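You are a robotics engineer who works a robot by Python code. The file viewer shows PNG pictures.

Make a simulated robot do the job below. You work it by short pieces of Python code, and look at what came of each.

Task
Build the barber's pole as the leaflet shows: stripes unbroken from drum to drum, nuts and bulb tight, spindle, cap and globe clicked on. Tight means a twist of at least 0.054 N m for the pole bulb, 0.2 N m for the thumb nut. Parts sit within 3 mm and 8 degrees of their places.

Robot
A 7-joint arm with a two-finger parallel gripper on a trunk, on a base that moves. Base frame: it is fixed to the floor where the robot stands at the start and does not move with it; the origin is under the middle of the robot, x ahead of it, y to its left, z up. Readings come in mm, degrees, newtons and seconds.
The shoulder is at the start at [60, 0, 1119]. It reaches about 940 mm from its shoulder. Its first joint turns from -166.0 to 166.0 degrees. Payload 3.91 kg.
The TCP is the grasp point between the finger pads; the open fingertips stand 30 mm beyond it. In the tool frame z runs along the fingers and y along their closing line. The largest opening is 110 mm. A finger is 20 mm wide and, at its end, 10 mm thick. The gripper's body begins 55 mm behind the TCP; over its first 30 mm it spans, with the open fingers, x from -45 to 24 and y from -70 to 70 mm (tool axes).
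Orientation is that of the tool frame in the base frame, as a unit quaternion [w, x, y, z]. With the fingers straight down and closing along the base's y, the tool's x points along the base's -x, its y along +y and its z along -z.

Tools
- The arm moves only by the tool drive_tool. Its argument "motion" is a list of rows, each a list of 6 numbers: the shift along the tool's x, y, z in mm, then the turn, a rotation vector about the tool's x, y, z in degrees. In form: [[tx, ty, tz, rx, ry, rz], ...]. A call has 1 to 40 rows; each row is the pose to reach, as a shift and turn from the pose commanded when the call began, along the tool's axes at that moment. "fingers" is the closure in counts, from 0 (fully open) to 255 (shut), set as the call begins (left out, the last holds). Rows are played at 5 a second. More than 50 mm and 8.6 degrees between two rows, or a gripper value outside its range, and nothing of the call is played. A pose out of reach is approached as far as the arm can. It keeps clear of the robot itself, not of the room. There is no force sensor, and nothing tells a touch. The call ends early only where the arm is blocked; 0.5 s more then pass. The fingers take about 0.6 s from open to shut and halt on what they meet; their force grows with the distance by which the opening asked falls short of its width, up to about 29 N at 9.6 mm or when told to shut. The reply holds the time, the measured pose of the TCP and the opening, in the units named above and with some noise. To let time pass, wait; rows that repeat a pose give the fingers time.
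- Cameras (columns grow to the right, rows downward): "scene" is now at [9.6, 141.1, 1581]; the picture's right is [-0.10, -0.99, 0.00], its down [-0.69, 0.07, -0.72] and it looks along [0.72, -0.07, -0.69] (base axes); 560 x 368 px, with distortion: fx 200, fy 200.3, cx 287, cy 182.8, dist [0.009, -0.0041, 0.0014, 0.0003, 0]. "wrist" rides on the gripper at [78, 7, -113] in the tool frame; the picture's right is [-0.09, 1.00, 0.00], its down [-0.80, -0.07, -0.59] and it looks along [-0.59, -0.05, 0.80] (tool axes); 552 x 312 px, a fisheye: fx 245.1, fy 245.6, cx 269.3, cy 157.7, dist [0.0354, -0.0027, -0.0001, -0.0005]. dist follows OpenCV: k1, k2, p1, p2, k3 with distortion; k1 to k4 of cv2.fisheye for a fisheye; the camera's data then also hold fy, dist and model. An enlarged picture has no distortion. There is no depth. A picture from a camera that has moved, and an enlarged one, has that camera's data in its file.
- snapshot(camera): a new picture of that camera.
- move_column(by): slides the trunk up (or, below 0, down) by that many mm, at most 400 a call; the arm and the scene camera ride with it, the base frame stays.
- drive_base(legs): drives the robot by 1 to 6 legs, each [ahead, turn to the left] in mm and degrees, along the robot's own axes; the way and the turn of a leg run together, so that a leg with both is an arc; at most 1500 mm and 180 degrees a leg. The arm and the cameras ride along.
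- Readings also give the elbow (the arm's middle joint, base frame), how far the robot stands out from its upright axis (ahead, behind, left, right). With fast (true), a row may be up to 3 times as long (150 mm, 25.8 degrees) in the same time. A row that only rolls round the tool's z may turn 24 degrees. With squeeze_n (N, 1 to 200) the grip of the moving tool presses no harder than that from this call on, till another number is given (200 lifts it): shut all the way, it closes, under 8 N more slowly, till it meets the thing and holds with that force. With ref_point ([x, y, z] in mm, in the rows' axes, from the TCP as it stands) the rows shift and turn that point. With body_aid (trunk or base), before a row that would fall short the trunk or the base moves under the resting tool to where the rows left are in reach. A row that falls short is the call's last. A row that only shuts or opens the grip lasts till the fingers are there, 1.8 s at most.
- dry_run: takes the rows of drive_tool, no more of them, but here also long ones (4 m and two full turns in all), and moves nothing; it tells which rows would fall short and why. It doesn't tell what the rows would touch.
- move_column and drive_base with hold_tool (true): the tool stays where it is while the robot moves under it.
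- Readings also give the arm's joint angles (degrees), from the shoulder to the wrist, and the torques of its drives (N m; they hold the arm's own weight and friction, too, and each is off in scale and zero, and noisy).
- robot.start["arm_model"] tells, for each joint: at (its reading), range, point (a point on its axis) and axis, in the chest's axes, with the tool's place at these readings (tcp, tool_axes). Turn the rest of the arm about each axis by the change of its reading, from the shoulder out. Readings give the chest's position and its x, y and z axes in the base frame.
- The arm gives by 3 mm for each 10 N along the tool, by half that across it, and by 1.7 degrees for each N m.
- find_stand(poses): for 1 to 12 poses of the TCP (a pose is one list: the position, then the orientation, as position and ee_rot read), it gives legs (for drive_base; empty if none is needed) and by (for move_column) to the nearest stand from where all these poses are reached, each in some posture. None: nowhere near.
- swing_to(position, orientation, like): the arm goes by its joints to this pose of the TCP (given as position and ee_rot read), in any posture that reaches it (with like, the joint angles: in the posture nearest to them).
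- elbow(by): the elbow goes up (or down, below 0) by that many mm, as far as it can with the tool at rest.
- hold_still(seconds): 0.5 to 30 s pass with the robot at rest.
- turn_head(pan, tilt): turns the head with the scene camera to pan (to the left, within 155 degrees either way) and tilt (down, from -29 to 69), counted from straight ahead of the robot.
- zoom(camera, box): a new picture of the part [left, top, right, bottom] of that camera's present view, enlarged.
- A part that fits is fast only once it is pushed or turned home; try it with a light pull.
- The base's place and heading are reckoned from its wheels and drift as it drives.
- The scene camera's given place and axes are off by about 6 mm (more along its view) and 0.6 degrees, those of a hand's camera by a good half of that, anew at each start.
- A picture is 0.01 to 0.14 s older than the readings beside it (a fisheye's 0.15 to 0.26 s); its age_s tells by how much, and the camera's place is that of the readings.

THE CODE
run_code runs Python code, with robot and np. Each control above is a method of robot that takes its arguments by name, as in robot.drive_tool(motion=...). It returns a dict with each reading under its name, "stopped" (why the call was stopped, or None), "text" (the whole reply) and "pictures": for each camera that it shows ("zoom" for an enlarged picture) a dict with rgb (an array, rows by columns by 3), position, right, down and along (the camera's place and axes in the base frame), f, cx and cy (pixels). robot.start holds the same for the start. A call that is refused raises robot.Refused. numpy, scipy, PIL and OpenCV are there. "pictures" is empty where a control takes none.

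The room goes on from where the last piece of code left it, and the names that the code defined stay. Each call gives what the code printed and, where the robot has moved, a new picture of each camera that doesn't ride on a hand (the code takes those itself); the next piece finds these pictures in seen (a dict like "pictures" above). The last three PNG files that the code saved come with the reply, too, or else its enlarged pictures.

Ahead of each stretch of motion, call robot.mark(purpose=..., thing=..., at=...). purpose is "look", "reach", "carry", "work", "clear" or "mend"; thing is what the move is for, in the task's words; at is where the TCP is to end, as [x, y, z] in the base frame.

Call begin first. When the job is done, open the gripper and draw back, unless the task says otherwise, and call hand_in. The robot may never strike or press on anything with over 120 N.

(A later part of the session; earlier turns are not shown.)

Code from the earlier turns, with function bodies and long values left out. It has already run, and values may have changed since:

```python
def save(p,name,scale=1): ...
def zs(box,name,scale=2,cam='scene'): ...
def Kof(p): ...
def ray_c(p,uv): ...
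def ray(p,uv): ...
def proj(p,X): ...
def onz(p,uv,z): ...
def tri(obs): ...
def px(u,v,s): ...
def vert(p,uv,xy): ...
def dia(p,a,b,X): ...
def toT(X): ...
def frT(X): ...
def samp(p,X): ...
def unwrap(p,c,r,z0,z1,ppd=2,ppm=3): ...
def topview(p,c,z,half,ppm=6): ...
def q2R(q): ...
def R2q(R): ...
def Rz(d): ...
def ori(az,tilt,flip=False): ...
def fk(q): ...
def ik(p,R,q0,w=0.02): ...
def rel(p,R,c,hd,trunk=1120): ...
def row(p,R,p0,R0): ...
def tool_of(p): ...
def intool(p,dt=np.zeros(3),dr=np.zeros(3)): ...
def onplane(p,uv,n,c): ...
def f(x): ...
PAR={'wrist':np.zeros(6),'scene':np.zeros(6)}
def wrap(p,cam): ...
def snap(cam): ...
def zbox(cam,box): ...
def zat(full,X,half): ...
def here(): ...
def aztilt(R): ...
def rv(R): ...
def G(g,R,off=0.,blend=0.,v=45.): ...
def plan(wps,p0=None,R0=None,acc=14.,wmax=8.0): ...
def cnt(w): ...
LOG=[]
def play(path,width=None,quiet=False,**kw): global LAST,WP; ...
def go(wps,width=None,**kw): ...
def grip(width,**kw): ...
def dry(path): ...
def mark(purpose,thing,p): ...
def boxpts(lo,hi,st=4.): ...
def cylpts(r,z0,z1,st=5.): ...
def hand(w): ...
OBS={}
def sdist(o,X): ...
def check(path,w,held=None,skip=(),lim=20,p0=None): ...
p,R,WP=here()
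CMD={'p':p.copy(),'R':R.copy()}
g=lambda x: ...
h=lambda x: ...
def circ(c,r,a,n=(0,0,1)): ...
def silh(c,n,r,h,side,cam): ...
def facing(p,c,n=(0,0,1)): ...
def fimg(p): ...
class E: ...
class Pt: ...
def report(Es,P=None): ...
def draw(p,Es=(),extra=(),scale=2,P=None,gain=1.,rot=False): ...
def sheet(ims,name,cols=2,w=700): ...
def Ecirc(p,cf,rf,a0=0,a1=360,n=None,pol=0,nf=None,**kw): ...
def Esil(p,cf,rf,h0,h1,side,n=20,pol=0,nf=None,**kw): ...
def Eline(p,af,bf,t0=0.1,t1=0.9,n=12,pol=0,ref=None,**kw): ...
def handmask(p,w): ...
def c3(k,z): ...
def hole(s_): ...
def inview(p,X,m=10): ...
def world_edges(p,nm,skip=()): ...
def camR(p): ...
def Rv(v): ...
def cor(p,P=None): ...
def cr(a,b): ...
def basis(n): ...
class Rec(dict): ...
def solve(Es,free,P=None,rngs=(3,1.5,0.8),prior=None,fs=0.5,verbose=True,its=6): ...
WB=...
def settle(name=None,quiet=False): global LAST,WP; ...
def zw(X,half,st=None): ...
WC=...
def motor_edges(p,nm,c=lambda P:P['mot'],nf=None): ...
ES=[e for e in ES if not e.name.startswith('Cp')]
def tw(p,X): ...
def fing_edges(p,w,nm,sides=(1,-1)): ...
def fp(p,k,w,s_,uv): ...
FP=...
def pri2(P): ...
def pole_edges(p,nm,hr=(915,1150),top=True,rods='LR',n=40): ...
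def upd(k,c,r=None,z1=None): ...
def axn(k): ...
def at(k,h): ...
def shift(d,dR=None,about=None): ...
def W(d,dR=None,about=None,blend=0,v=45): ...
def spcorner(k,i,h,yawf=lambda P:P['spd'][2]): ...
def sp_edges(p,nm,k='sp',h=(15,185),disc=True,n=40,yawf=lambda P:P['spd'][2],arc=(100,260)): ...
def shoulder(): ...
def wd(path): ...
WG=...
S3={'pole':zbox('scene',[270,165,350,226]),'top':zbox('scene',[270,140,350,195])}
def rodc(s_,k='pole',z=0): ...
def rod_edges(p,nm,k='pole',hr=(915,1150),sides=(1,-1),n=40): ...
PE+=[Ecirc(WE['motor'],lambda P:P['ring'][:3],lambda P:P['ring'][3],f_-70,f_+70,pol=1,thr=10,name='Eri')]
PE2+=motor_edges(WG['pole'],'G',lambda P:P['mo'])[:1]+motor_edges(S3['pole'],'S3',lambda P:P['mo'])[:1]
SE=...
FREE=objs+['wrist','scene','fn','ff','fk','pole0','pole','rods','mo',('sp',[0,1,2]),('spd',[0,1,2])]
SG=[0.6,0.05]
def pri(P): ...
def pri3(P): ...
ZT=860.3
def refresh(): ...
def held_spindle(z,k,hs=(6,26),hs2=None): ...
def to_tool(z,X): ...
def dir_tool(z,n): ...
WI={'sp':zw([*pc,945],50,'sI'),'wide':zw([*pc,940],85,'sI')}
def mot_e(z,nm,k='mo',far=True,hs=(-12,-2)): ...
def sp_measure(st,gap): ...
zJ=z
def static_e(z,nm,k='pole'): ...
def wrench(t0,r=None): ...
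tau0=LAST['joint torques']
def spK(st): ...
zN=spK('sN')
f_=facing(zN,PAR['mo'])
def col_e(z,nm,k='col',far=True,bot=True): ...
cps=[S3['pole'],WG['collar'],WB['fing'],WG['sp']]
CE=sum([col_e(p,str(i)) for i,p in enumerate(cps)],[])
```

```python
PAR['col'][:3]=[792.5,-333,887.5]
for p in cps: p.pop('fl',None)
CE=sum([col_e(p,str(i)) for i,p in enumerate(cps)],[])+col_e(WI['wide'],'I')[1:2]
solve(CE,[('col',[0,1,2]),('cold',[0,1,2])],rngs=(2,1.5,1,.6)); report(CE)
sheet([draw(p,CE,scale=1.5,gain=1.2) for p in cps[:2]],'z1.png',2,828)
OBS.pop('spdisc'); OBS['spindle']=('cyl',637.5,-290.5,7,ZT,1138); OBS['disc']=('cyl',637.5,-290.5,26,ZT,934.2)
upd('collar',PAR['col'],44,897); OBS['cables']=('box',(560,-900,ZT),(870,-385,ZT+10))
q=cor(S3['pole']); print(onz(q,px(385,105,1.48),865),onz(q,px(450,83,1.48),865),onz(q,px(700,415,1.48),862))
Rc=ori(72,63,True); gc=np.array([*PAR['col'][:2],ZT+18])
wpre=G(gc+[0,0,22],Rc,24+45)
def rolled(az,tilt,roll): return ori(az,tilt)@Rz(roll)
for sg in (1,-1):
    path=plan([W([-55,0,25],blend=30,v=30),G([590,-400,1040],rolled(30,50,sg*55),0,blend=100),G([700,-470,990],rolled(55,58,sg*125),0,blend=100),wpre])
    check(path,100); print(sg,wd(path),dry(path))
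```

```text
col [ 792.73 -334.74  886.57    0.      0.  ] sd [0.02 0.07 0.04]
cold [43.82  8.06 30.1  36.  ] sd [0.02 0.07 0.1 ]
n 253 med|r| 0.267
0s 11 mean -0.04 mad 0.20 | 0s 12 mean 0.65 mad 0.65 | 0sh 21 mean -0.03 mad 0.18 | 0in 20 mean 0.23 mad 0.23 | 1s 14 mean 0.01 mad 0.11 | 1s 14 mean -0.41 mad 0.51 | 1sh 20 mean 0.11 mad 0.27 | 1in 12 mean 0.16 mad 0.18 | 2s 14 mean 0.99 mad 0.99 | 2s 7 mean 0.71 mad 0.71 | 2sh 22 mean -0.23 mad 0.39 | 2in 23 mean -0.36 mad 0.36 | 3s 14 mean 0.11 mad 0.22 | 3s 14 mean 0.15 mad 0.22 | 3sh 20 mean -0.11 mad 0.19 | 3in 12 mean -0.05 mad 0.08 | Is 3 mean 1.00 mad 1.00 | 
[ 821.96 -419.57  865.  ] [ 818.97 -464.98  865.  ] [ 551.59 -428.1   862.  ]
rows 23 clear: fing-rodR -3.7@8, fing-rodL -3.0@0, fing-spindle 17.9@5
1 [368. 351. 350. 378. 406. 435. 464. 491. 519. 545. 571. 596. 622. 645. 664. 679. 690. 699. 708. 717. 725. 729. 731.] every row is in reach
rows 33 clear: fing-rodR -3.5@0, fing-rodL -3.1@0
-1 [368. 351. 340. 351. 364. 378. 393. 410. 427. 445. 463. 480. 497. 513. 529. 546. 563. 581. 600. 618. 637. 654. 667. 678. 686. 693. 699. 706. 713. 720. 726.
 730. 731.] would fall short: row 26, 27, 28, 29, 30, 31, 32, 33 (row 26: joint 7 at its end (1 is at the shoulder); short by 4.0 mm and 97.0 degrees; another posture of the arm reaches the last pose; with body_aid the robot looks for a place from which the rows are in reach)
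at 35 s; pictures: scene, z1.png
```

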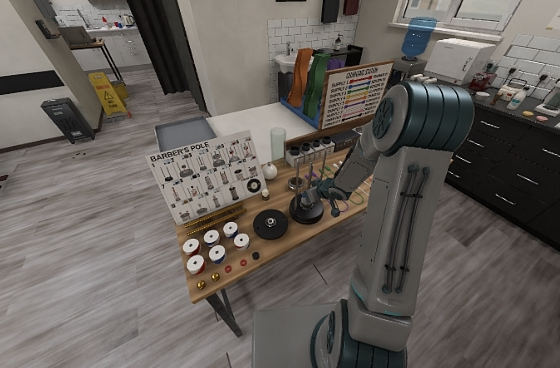

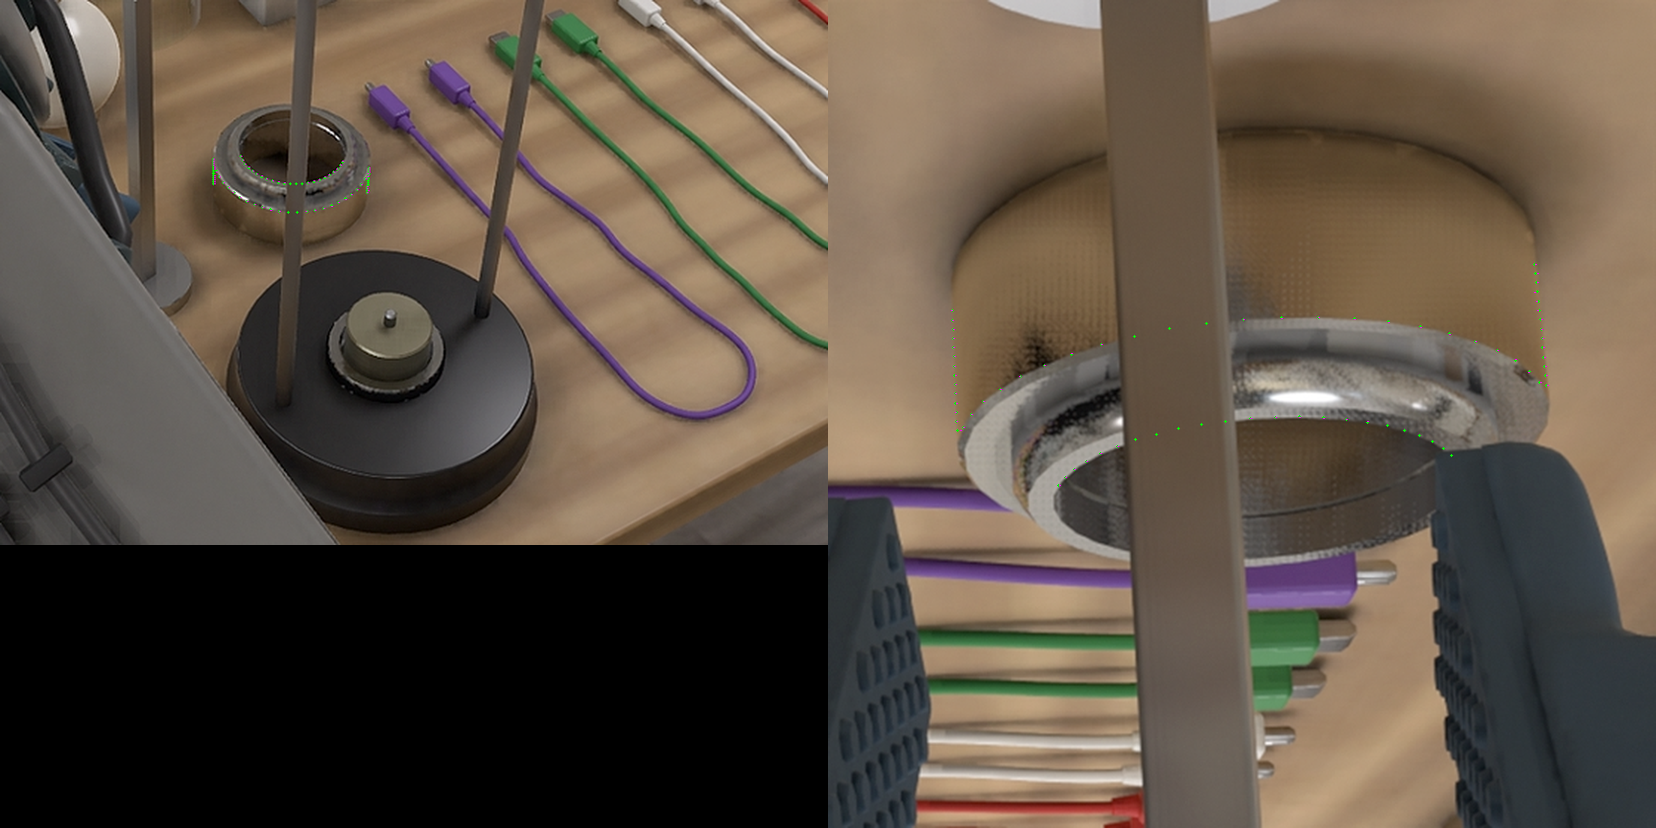

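```python
OBS['cables']=('box',(545,-900,ZT),(860,-408,ZT+10))
Rc=ori(58,63,True); gc=np.array([*PAR['col'][:2],ZT+17])
wpre=G(gc+[0,0,48],Rc,24+22)
path=plan([W([-58,0,22],blend=25,v=30),G([575,-390,1035],rolled(20,48,50),0,blend=90),G([690,-450,990],rolled(45,57,125),0,blend=90),wpre])
check(path,31); print(wd(path),dry(path))
wg=G(gc,Rc,24); p2=plan([wg],wpre['p'],wpre['R']); check(p2,101,p0=(wpre['p'],wpre['R']),skip=('collar',))
HC=Rc.T@(np.array([*PAR['col'][:2],ZT])-wg['p']); Rc2=ori(55,63,True); pcc=np.array([637.7,-290.6])
p3=plan([G([785,-340,1000],Rc,HC,blend=60),G([740,-350,1200],Rc2,HC,blend=70),G([*pcc,1200],Rc2,HC,blend=15),G([*pcc,901],Rc2,HC)],wg['p'],wg['R'])
heldc=np.vstack([cylpts(44,0,26),cylpts(30,0,34)])@Rc+HC
check(p3,88,held=heldc,p0=(wg['p'],wg['R']),skip=('collar',)); print(wd(p3),dry(path+p2+p3))
```

```text
rows 24 clear: fing-spindle 7.5@0
[368. 351. 340. 360. 382. 404. 426. 448. 471. 494. 517. 540. 562. 584. 603. 618. 630. 638. 645. 652. 659. 665. 668. 670.] every row is in reach
rows 4 clear: body-cables 2.8@3, fing-table 5.4@3, body-table 12.8@3, fing-base 13.2@3, body-base 14.3@3, fing-cables 16.2@3
rows 20 clear: held-base 0.7@19, held-ring 1.5@19, held-disc 3.8@19, fing-base 6.1@19, fing-rodR 6.9@12, body-rodR 7.2@19, held-motor 8.7@18, held-rodL 10.1@19, held-table 10.2@0, cam-rodR 10.7@19, held-rodR 10.8@19, body-cables 13.0@0, fing-table 15.6@0, fing-ring 15.6@19, body-base 16.2@0, fing-disc 17.8@19
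[674. 669. 664. 659. 655. 651. 648. 649. 642. 613. 575. 540. 527. 518. 511. 509. 509. 513. 516. 518.] every row is in reach
at 35 s; pictures: scene
```

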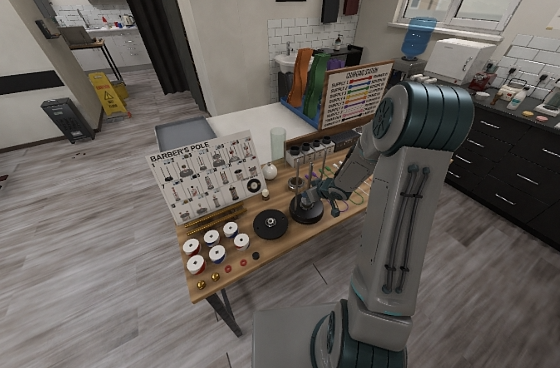

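```python
Rc=ori(58,62,True); gc=np.array([*PAR['col'][:2],ZT+19.5])
wpre=G(gc+[0,0,46],Rc,24+22)
path=plan([W([-58,0,22],blend=25,v=30),G([575,-390,1035],rolled(20,48,50),0,blend=90),G([690,-450,990],rolled(45,57,125),0,blend=90),wpre])
mark('reach','collar',wpre)
play(path); settle('sO')
WO={'col':zw(PAR['col'][:3],70,'sO')}
CE=col_e(WO['col'],'O')
sf=snap('scene'); SO=zat(sf,[700,-330,980],170)
sheet([draw(WO['col'],CE,scale=1.5,gain=1.2),draw(SO,scale=2)],'z1.png',2,900); save(WP,'w.png',2)
```

```text
t 41.8 rows 23 tcp [ 772.92 -367.23  947.95] azt [-122.02   61.82    0.22] err [1.71 1.96 0.56] [-0.27 -0.09 -0.02] grip 30.6 
   q [39.3, 77.7, 51.0, 60.4, 12.0, 64.3, 73.5] tau [-1.25, -24.9, 7.8, -4.49, 1.01, 0.19, 0.01] trunk 46.0
settled tcp [ 773.11 -366.79  947.75] azt [-122.     61.82    0.28] err [1.9  2.4  0.35] [-0.3  -0.14  0.  ] read-cam [ 0.41 -0.9  -0.65] grip 30.6
at 42 s; pictures: scene, z1.png, w.png
```

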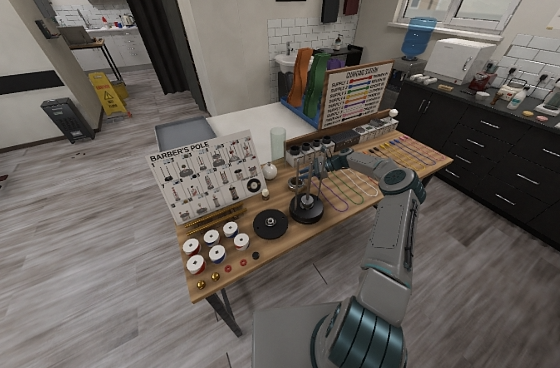

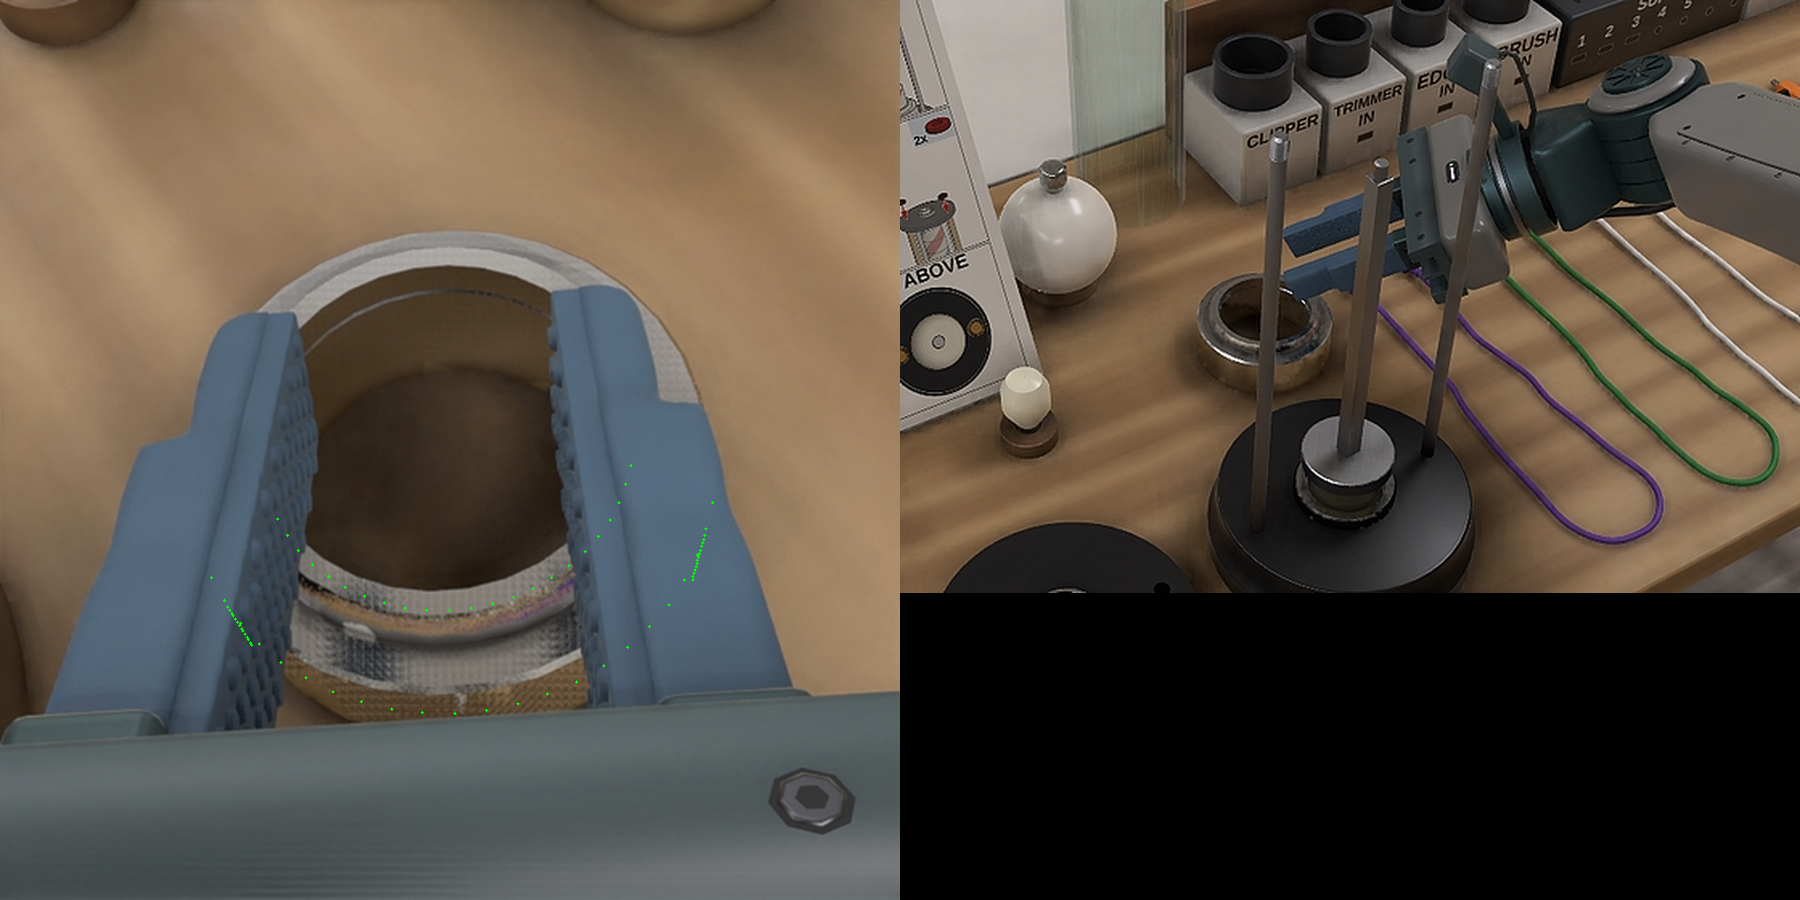

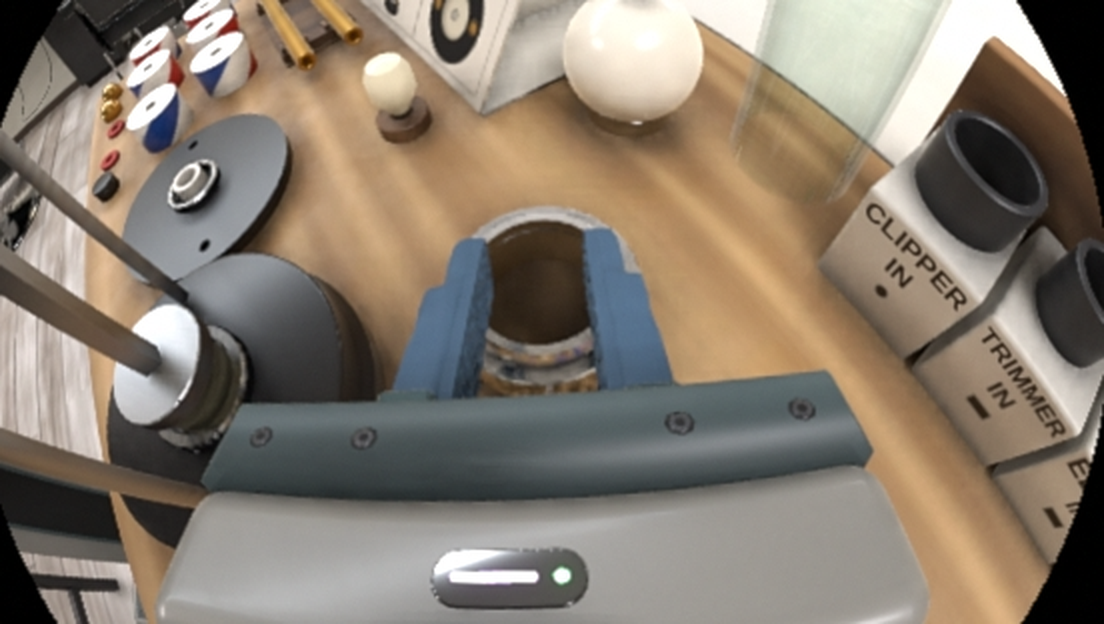

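```python
print(LAST['elbow'],toT(LAST['elbow']))
WO.update(plate=zw([648,-117,880],70,'sO'),dr=zw([660,40,890],70,'sO'),pole=zw([638,-262,930],45,'sO'),bulb=zw([795,-165,885],45,'sO'),globe=zw([920,-250,905],60,'sO'),glass=zw([970,-332,890],70,'sO'))
S4={'pole':zbox('scene',[262,165,355,226]),'plate':zbox('scene',[215,190,308,251]),'drums':zbox('scene',[176,215,269,276]),'back':zbox('scene',[245,120,338,181])}
for v in S4.values(): v['st']='s4'
PAR['s4']=np.zeros(6)
PAR['plate2']=np.array([648.5,-117.,-3.2])
def hole2(s_,k='plate2'): return lambda P:[P[k][0]-s_*P['ph'][0]*np.sin(np.radians(P[k][2])),P[k][1]+s_*P['ph'][0]*np.cos(np.radians(P[k][2])),P['plate'][2]]
def plate_e(p,nm,k='plate2'):
    Es=[Ecirc(p,hole2(s_,k),lambda P:P['ph'][2],pol=1,n=20,name=nm+'ph') for s_ in (1,-1) if inview(p,hole2(s_,k)(PAR))]
    cf=c3(k,lambda P:P['sock'][0]); f_=facing(p,cf(PAR))
    Es+=[Ecirc(p,cf,lambda P:P['sock'][2],pol=1,n=20,thr=10,name=nm+'sockI'),Ecirc(p,c3(k,lambda P:P['plate'][2]),lambda P:P['plate'][3],f_+110,f_+250,pol=1,name=nm+'plate')]
    return Es
PL=plate_e(S4['plate'],'S4'); solve(PL,['plate2'],rngs=(4,2,1))
WC['plate'].pop('fl',None)
PL+=plate_e(WO['plate'],'O')+plate_e(WC['plate'],'C')
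DR=world_edges(WO['dr'],'O',skip=('plate','ring','mot','w1','w2'))+world_edges(S4['drums'],'S4',skip=('plate','ring','mot'))
CE=sum([col_e(p,str(i)) for i,p in enumerate(cps)],[])+col_e(S4['pole'],'S4')
f_=facing(WO['col'],PAR['col'])
CO=col_e(WO['col'],'O')[2:]+[Ecirc(WO['col'],at('col',lambda P:P['cold'][1]),lambda P:P['cold'][2],f_+140,f_+220,pol=1,name='Oinfar')]
RO=rod_edges(WO['pole'],'O',hr=(905,1000),sides=(1,),n=30)+rod_edges(S4['pole'],'S4')
sheet([draw(p,PL+DR+CO+RO,scale=1.27,gain=1.2) for p in (WO['plate'],WO['dr'],WO['pole'],WO['col'],WC['plate'],S4['plate'])],'z1.png',3,600)
```

```text
[503.8, -214.6, 1175.9] [ 370.85 -402.91 1175.9 ]
plate2 [ 648.82 -116.99   -3.22] sd [0.06 0.06 0.09]
n 82 med|r| 0.067
at 42 s; pictures: z1.png
```

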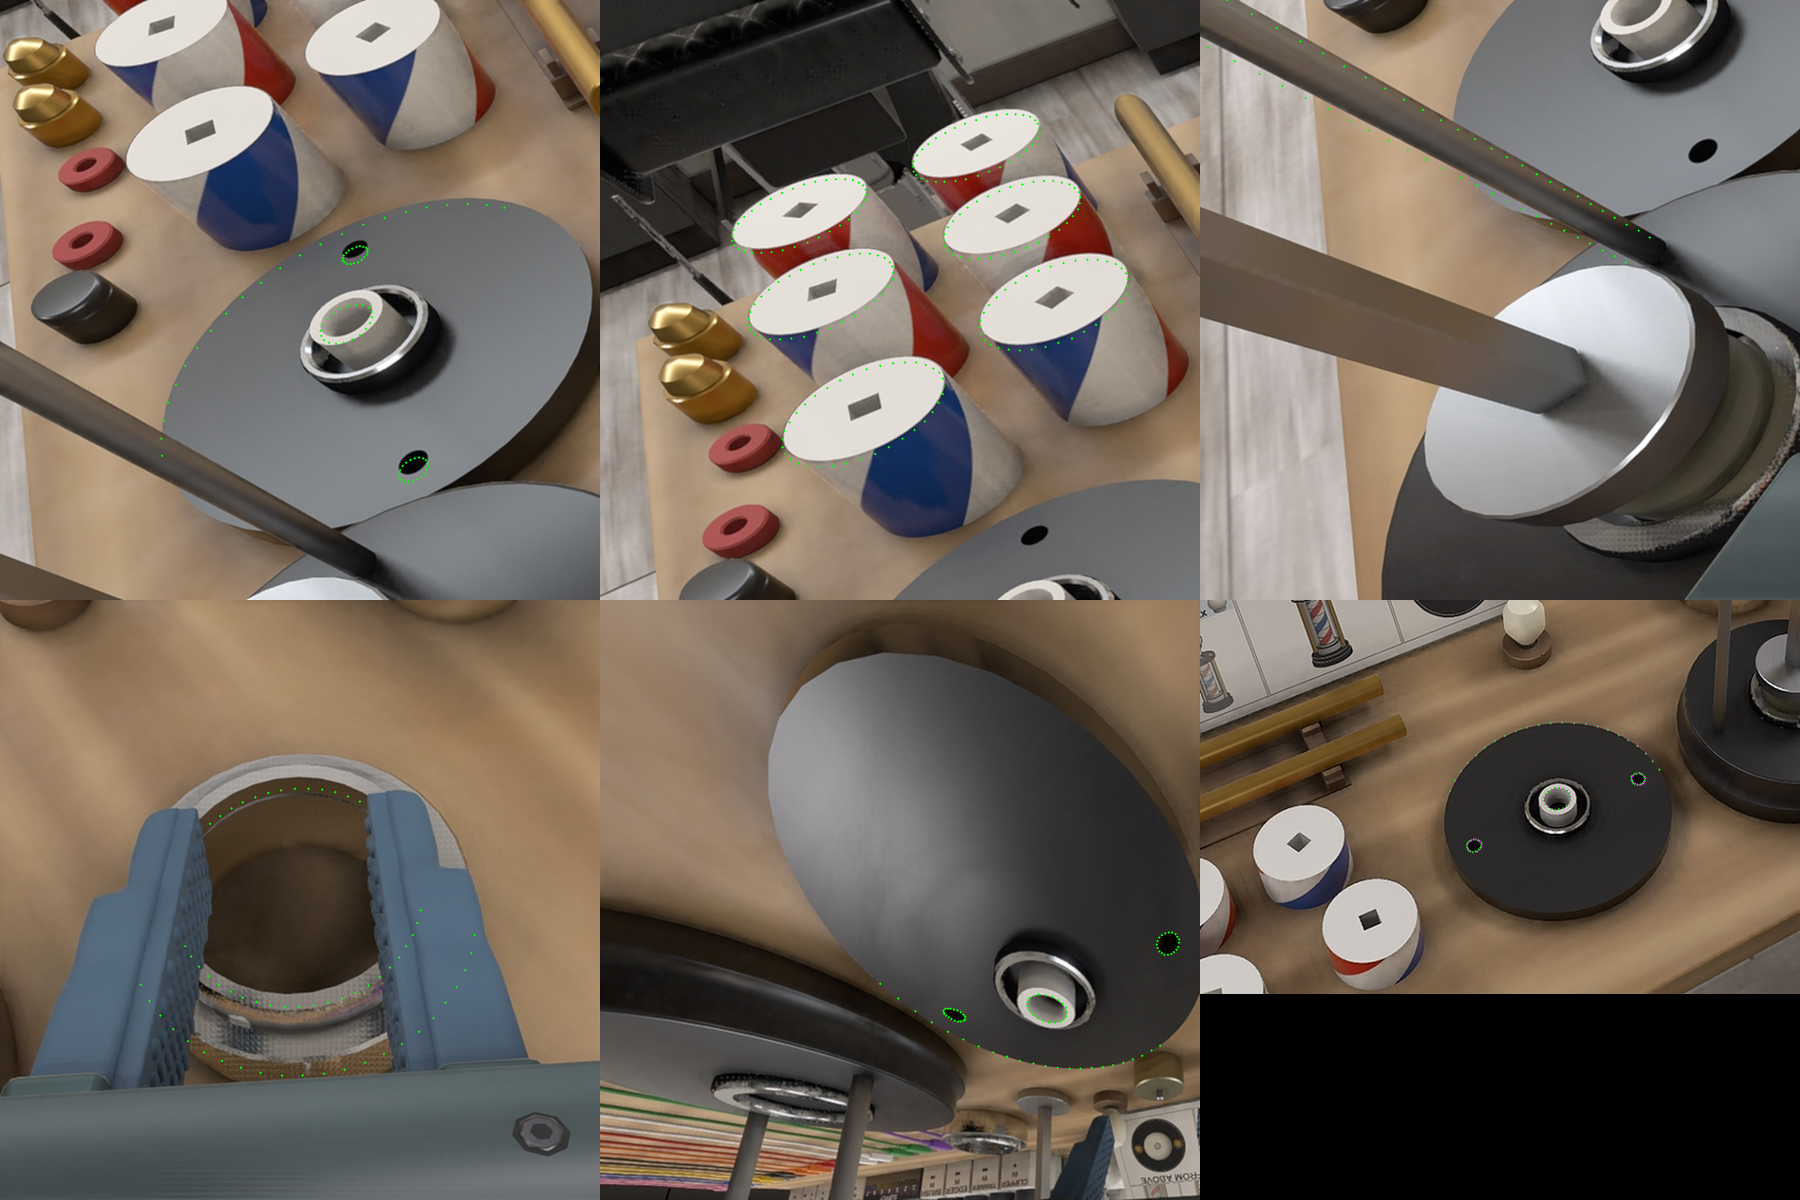

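```python
NEW=PL+DR+CO+RO
solve([e for e in NEW if e.p.get('st')=='sO'],['sO'],rngs=(5,3,2,1),prior=lambda P:np.r_[P['sO'][:3]/3,P['sO'][3:]/.2])
for e in ES+PE+SE: e.fixed=True
IE=static_e(WI['wide'],'Iw')[:4]
STN=['sB','sC','sE','sG','sI','sO']
def priA(P):
    return np.r_[P['wrist'][:3]/3*.5,P['wrist'][3:]/.35*.5,P['scene'][:3]/6*.5,P['scene'][3:]/.6*.5,np.concatenate([np.r_[P[s][:3]/SG[0],P[s][3:]/SG[1]] for s in STN])*.5,P['s4'][:3]/.3*.5,P['s4'][3:]/.03*.5,
      (P['fn'][0]+P['ff'][0])/.2,(P['fn'][0]-9.7)/1.,(P['fn'][1]-P['ff'][1])/.1,(P['fn'][2]-P['ff'][2])/.2,(P['fn'][2]-29.7)/1.,(P['fk'][0]-10)/2,(P['pole']-P['pole0'])/[.3,.3,.1]*.5]
FREE2=[f for f in FREE if f!='mo']+['plate2',('col',[0,1,2]),('cold',[0,1,2]),'s4']+STN
PE2=[e for e in PE2 if 'mot' not in e.name]
ALL=ES+FP+PE+PE2+SE+NEW+CE+IE
solve(ALL,FREE2,rngs=(1.5,1,0.7),prior=priA,fs=0.7,verbose=['wrist','scene','fn','fk','pole','pole0','sp','drum','ring','mot','col','cold','plate2','plate','s4']+STN); report(NEW+PE2+IE)
```

```text
sO [ 0.14 -1.65 -1.47  0.    0.26  0.13] sd [0.13 0.16 0.18 0.01 0.02 0.01]
n 364 med|r| 0.358
drum [ 27.73 892.5 ] sd [0.05 0.36]
plate [ 618.4  -113.65  874.49   74.  ] sd [0.38 0.33 0.36 0.13]
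ring [ 637.16 -290.31  908.96   22.81   28.14] sd [0.39 0.16 0.4  0.07 0.1 ]
mot [758.06 -98.47 884.42  20.19] sd [0.37 0.36 0.37 0.11]
wrist [ 1.83 -2.17 -3.18  0.1  -0.51  0.04] sd [0.1  0.25 0.54 0.03 0.03 0.02]
scene [-5.56  4.16 -1.74  0.05  0.14 -0.47] sd [0.47 0.64 1.54 0.04 0.03 0.03]
fn [ 9.44  1.1  29.01] sd [0.1  0.17 0.4 ]
fk [10.3  14.47 -1.48] sd [0.32 0.21 0.6 ]
pole0 [ 637.12 -290.3    -0.95] sd [0.36 0.16 0.06]
pole [ 637.53 -290.54   -0.95] sd [0.36 0.17 0.04]
sp [ 768.88 -226.51  870.66    0.      0.  ] sd [0.35 0.22 0.38]
plate2 [ 648.4  -116.79   -3.24] sd [0.36 0.33 0.05]
col [ 792.24 -334.18  887.63    0.      0.  ] sd [0.35 0.18 0.37]
cold [43.82  8.1  30.08 36.  ] sd [0.07 0.04 0.06]
s4 [-0.02 -0.01 -0.03 -0.    0.01  0.01] sd [0.17 0.2  0.19 0.01 0.02 0.01]
sB [ 1.02  0.44 -0.3  -0.06  0.06  0.03] sd [0.32 0.19 0.26 0.02 0.03 0.03]
sC [ 0.14  0.59 -1.06  0.02 -0.01  0.04] sd [0.28 0.35 0.21 0.03 0.03 0.03]
sE [0.01 0.58 0.04 0.04 0.   0.01] sd [0.26 0.16 0.23 0.04 0.05 0.05]
sG [-0.34 -0.55  0.69 -0.01  0.01 -0.01] sd [0.33 0.39 0.22 0.04 0.03 0.04]
sI [ 0.21  0.09 -0.   -0.03  0.   -0.  ] sd [0.25 0.18 0.6  0.04 0.05 0.05]
sO [-0.8  -1.65 -0.41  0.01  0.09 -0.03] sd [0.34 0.33 0.34 0.03 0.03 0.04]
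n 3960 med|r| 0.154
S4ph 20 mean -0.05 mad 0.10 | S4ph 20 mean -0.05 mad 0.09 | S4sockI 20 mean 0.09 mad 0.13 | S4plate 22 mean -0.09 mad 0.10 | Oph 20 mean 0.12 mad 0.12 | Oph 20 mean 0.02 mad 0.06 | OsockI 20 mean -0.11 mad 0.11 | Oplate 19 mean 0.01 mad 0.07 | Cph 20 mean -0.11 mad 0.14 | Cph 20 mean 0.14 mad 0.14 | CsockI 20 mean 0.09 mad 0.12 | Cplate 16 mean 0.11 mad 0.11 | OdFL 36 mean -0.16 mad 0.18 | OdFM 36 mean 0.11 mad 0.20 | OdFR 36 mean 0.09 mad 0.15 | OdBL 36 mean -0.10 mad 0.13 | OdBM 36 mean 0.03 mad 0.15 | OdBR 36 mean -0.09 mad 0.18 | S4dFL 36 mean 0.07 mad 0.13 | S4dFM 36 mean -0.03 mad 0.09 | S4dFR 36 mean 0.01 mad 0.09 | S4dBL 36 mean 0.05 mad 0.11 | S4dBM 36 mean 0.05 mad 0.11 | S4dBR 36 mean 0.05 mad 0.09 | S4w1 16 mean -0.02 mad 0.08 | S4w2 16 mean -0.04 mad 0.09 | Oin 10 mean 0.07 mad 0.21 | Oinfar 11 mean 0.01 mad 0.08 | Orod1 24 mean 0.18 mad 0.18 | Orod1 25 mean 0.12 mad 0.12 | S4rod1 35 mean -0.18 mad 0.23 | S4rod1 35 mean -0.19 mad 0.26 | S4rod-1 27 mean 0.13 mad 0.21 | S4rod-1 29 mean 0.13 mad 0.14 | S3prod1 37 mean -0.20 mad 0.22 | S3prod1 35 mean -0.10 mad 0.23 | S3prod-1 31 mean -0.01 mad 0.07 | S3prod-1 30 mean 0.21 mad 0.22 | S3trod1 26 mean 0.11 mad 0.24 | S3trod1 24 mean -0.07 mad 0.21 | S3trod-1 36 mean 0.25 mad 0.26 | S3trod-1 36 mean 0.02 mad 0.09 | Grod1 25 mean -0.25 mad 0.25 | Grod1 25 mean -0.24 mad 0.29 | Grod-1 25 mean -0.39 mad 0.42 | Grod-1 25 mean -0.28 mad 0.28 | Iwrod1 25 mean 0.07 mad 0.19 | Iwrod1 23 mean 0.00 mad 0.05 | Iwrod-1 25 mean 0.20 mad 0.26 | Iwrod-1 23 mean 0.16 mad 0.20 |
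at 42 s; pictures: none, as the robot has not moved
```

```python
er=np.array([rv(l[4]@l[2].T) for l in LOG]); print(er.mean(0),er.std(0))
CMD['p']=CMD['p']+[0.9,0.35,0]; CMD['R']=Rv([-0.04,0.12,-0.1])@CMD['R']
ZT=860.8; refresh(); upd('collar',PAR['col'],44,896); upd('plate',PAR['plate2'],74,874.5); upd('socket',PAR['plate2'],21,889)
gc=np.array([*PAR['col'][:2],ZT+19.5])
wg=G(gc,Rc,24,v=14); path=plan([wg],acc=6); check(path,102,skip=('collar',)); print([round(float((p+R[:,2]*24)[2]-ZT),1) for p,R in path])
mark('reach','collar',wg)
play(path,102)
z=zw(PAR['col'][:3],70); sheet([draw(z,scale=1.5,gain=1.2)],'z1.png',1,828)
```

```text
[-0.03  0.15 -0.13] [0.1  0.14 0.1 ]
rows 6 clear: body-cables 7.4@5, fing-table 7.9@5, fing-base 12.3@5, body-base 14.6@5, body-table 16.9@5, fing-cables 19.5@5
[69.4, 58.8, 46.6, 34.4, 24.5, 19.5]
t 43.9 rows 6 tcp [ 782.37 -352.81  891.12] azt [-122.     61.96    0.11] err [ 1.35 -0.66 -0.45] [-0.09 -0.07  0.  ] grip 102.2 
   q [37.2, 83.9, 51.2, 58.0, 9.9, 61.7, 71.1] tau [0.23, -25.71, 7.84, -4.14, 0.95, 0.22, 0.03] trunk 46.0
at 44 s; pictures: scene, z1.png
```

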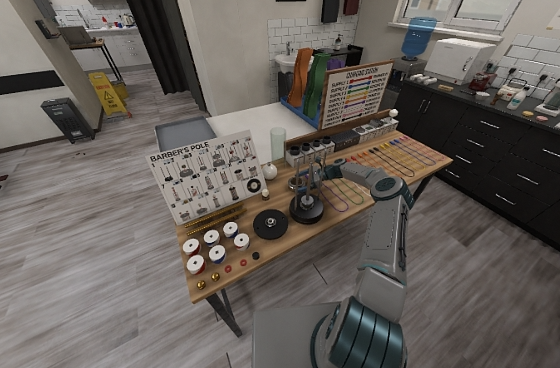

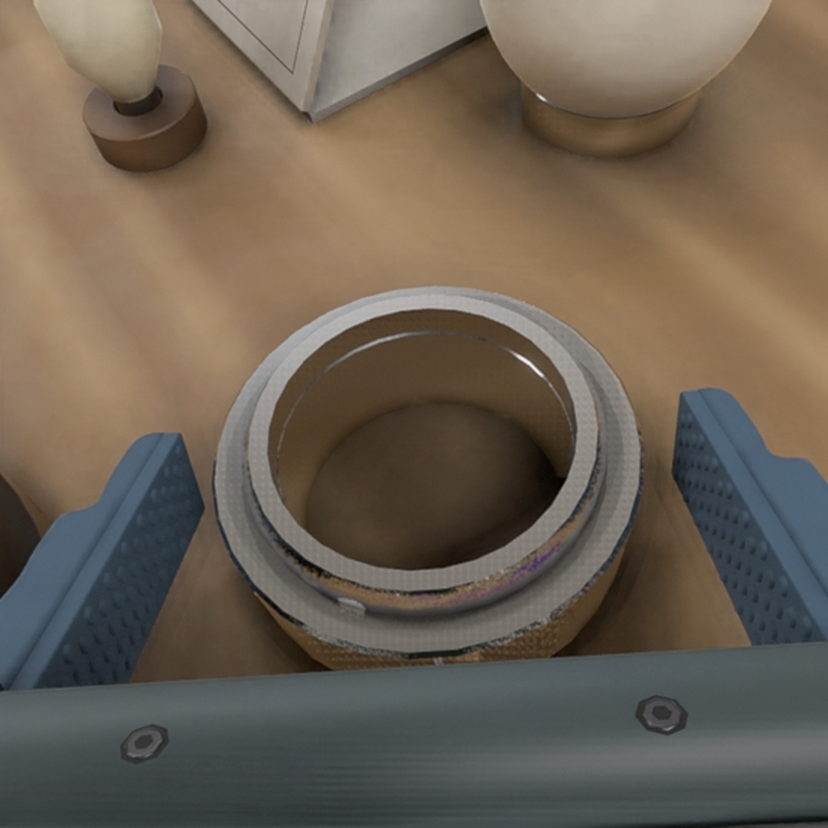

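```python
grip(0,squeeze_n=200)
HC=Rc.T@(np.array([*PAR['col'][:2],ZT])-CMD['p']); HC[1]=0
Rc2=ori(55,62,True); pcc=PAR['pole'][:2].copy()
wtop=G([*pcc,1186],Rc2,HC,v=20)
path=plan([G([788,-338,980],Rc,HC,blend=60),G([745,-345,1200],Rc2,HC,blend=70),G([*pcc,1202],Rc2,HC,blend=14),wtop])
heldc=np.vstack([cylpts(44,0,26),cylpts(30,0,34)])@Rc+HC
check(path,88,held=heldc,skip=('collar',)); print(dry(path))
if LAST['grip_width']>84:
    mark('carry','collar',G([*pcc,901],Rc2,HC))
    play(path); settle('sP')
    WQ={'col':zw([*pcc,1195],70,'sP')}
    sheet([draw(WQ['col'],scale=2,gain=1.2)],'z1.png',1,1104)
```

```text
t 44.8 rows 1 tcp [ 780.2  -352.78  892.34] azt [-122.05   61.89    0.14] err [-0.81 -0.62  0.77] [-0.17 -0.06 -0.05] grip 87.9 
   q [37.3, 83.8, 51.2, 58.2, 10.0, 61.6, 71.1] tau [-0.53, -24.34, 7.75, -4.85, 1.03, 0.36, -0.05] trunk 46.0
rows 13 clear: held-table 10.8@0, held-rodL 14.9@12, held-rodR 15.1@12, body-base 16.9@0, body-cables 18.2@0, fing-table 18.7@0, fing-base 19.3@0
every row is in reach
t 47.9 rows 13 tcp [ 625.75 -307.71 1216.48] azt [-124.62   62.2     0.12] err [ 0.38  0.18 -0.28] [ 0.1  -0.21  0.38] grip 87.9 
   q [69.0, 41.9, 69.6, 96.2, 26.0, 64.4, 81.9] tau [-0.2, -16.0, 7.29, -7.17, 1.16, 0.16, 0.05] trunk 46.0
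settled tcp [ 626.04 -308.21 1216.27] azt [-124.62   62.18    0.1 ] err [ 0.66 -0.31 -0.5 ] [ 0.09 -0.18  0.38] read-cam [-1.46  0.42 -1.47] grip 87.9
at 48 s; pictures: scene, z1.png
```

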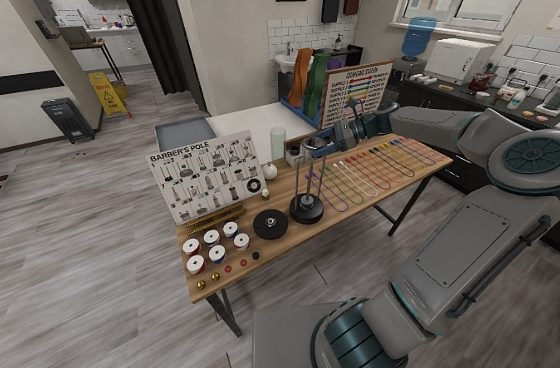

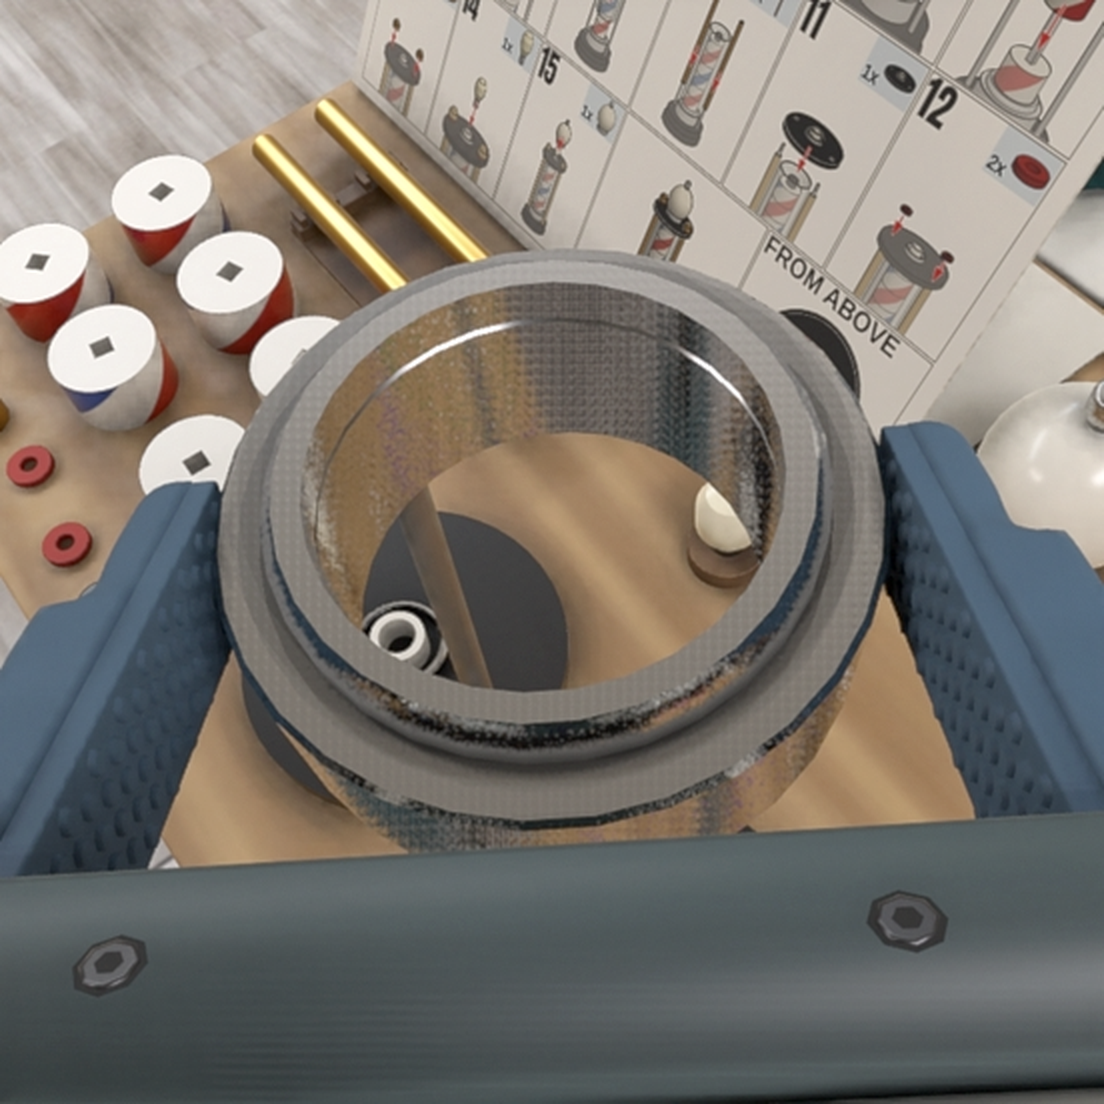

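```python
z=WQ['col']; z.pop('mask'); tp,tR=tool_of(z)
PAR['hc']=np.r_[tp+tR@HC+[0,0,26.8],0,0]
def col_top(z,nm,k='hc'):
    f_=facing(z,PAR[k]); n=axn(k)
    return [Ecirc(z,at(k,lambda P:P['cold'][1]),lambda P:P['cold'][2],f_,f_+360,nf=n,n=60,name=nm+'in'),Ecirc(z,at(k,0),lambda P:P['cold'][0],f_+125,f_+235,nf=n,name=nm+'out')]
HE=col_top(z,'w')
sf=snap('scene'); s_=zat(sf,[*pcc,1180],80)
HE2=col_e(s_,'s','hc')
solve(HE,['hc'],rngs=(2,1,.6)); report(HE)
solve(HE+HE2,['hc'],rngs=(1.5,1,.6)); report(HE+HE2)
sheet([draw(z,HE,scale=1.5,gain=1.2),draw(s_,HE2,extra=[[*rodc(1)(PAR)[:2],1175],[*rodc(-1)(PAR)[:2],1175],[*pcc,1137]],scale=2,gain=1.2)],'z1.png',2,900)
```

```text
hc [ 638.08 -290.64 1212.38   -0.16   -0.45] sd [0.05 0.07 0.12 0.1  0.11]
n 78 med|r| 0.145
win 60 mean 0.04 mad 0.17 | wout 18 mean -0.08 mad 0.16 | 
hc [ 637.97 -290.83 1212.68   -0.11   -0.25] sd [0.03 0.04 0.07 0.08 0.09]
n 121 med|r| 0.3
win 60 mean 0.18 mad 0.20 | wout 18 mean -0.21 mad 0.21 | ss 4 mean -0.08 mad 0.87 | ss 9 mean 1.33 mad 1.33 | ssh 11 mean 0.11 mad 0.37 | sin 19 mean 0.04 mad 0.77 |
at 48 s; pictures: z1.png
```

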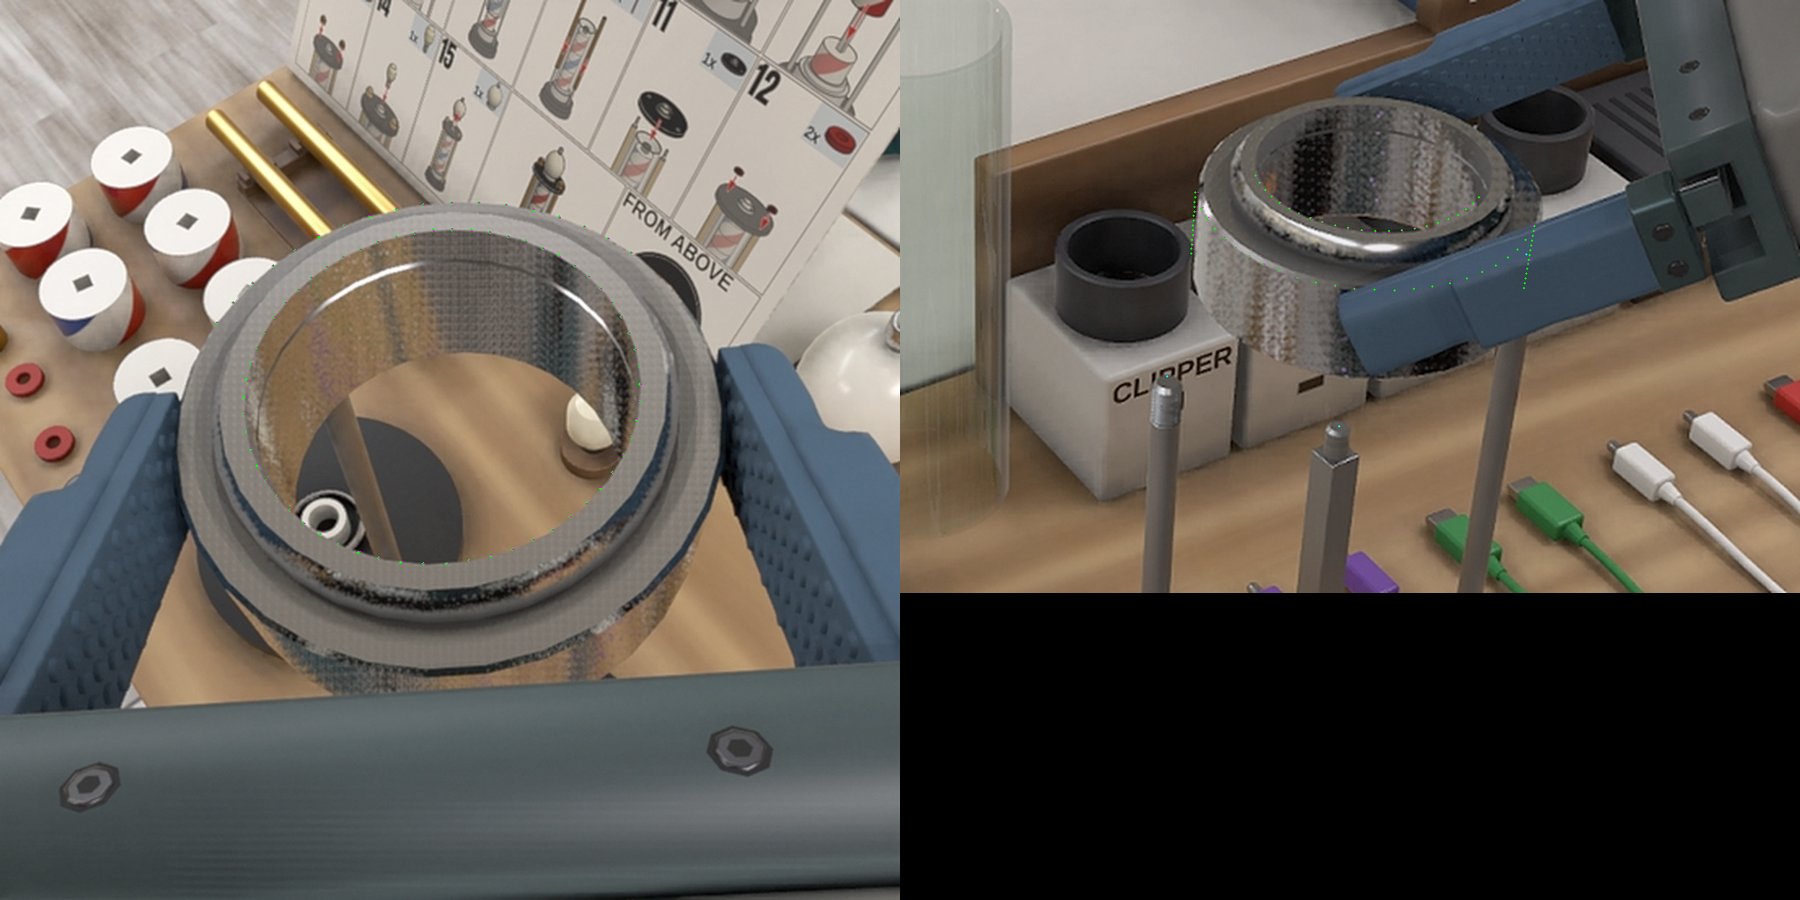

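```python
S5={'tip':s_,'low':zat(sf,[*pcc,980],100),'tip2':zat(sf,[*pcc,1140],50)}
w_=G([*pcc,915],Rc2,HC,v=32); w_['p'][:2]-=[0.3,-0.1]
path=plan([w_]); check(path,88,held=heldc,skip=('collar',)); print(dry(path))
play(path); settle('sQ')
z=zw([*pcc,935],70,'sQ'); z.pop('mask'); tp,tR=tool_of(z); PAR['hc']=np.r_[tp+tR@HC+[0,0,26.5],0,0]
HE=col_top(z,'w'); solve(HE,['hc'],rngs=(2,1,.6))
PAR['dsc']=np.array([*pcc,934.3,0,0]); f_=facing(z,PAR['dsc'])
DE=[Ecirc(z,at('dsc',0),lambda P:P['spd'][0],f_+a,f_+b,name='d') for a,b in ((100,160),(200,260))]
solve(DE,[('dsc',[0,1,2])],rngs=(2,1,.6))
sf=snap('scene'); s_=zat(sf,[*pcc,930],75)
sheet([draw(z,HE+DE,scale=1.5,gain=1.2),draw(s_,scale=2,gain=1.4)],'z1.png',2,900)
```

```text
rows 11 clear: held-disc 3.7@9, body-rodR 6.5@9, held-ring 6.9@10, fing-rodR 7.2@10, cam-rodR 8.5@6, held-motor 8.7@10, held-rodL 10.0@6, held-rodR 10.3@1, held-base 14.7@10, fing-disc 17.7@10
every row is in reach
t 51.0 rows 11 tcp [ 626.48 -309.58  946.19] azt [-124.7    62.12    0.19] err [ 1.4  -1.78  0.42] [-0.01 -0.23  0.3 ] grip 87.9 
   q [61.0, 67.1, 53.9, 102.5, 16.3, 44.6, 62.7] tau [-1.02, -20.45, 8.87, -3.63, 0.82, 0.65, 0.11] trunk 46.0
settled tcp [ 626.37 -309.65  946.38] azt [-124.72   62.11    0.15] err [ 1.3  -1.85  0.62] [ 0.   -0.19  0.28] read-cam [-0.99  0.72 -0.48] grip 87.9
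hc [ 638.45 -292.07  942.47    0.01   -0.38] sd [0.05 0.08 0.13 0.11 0.12]
n 69 med|r| 0.125
dsc [ 639.17 -290.52  935.6     0.      0.  ] sd [0.24 0.44 0.54]
n 19 med|r| 0.109
at 52 s; pictures: scene, z1.png
```

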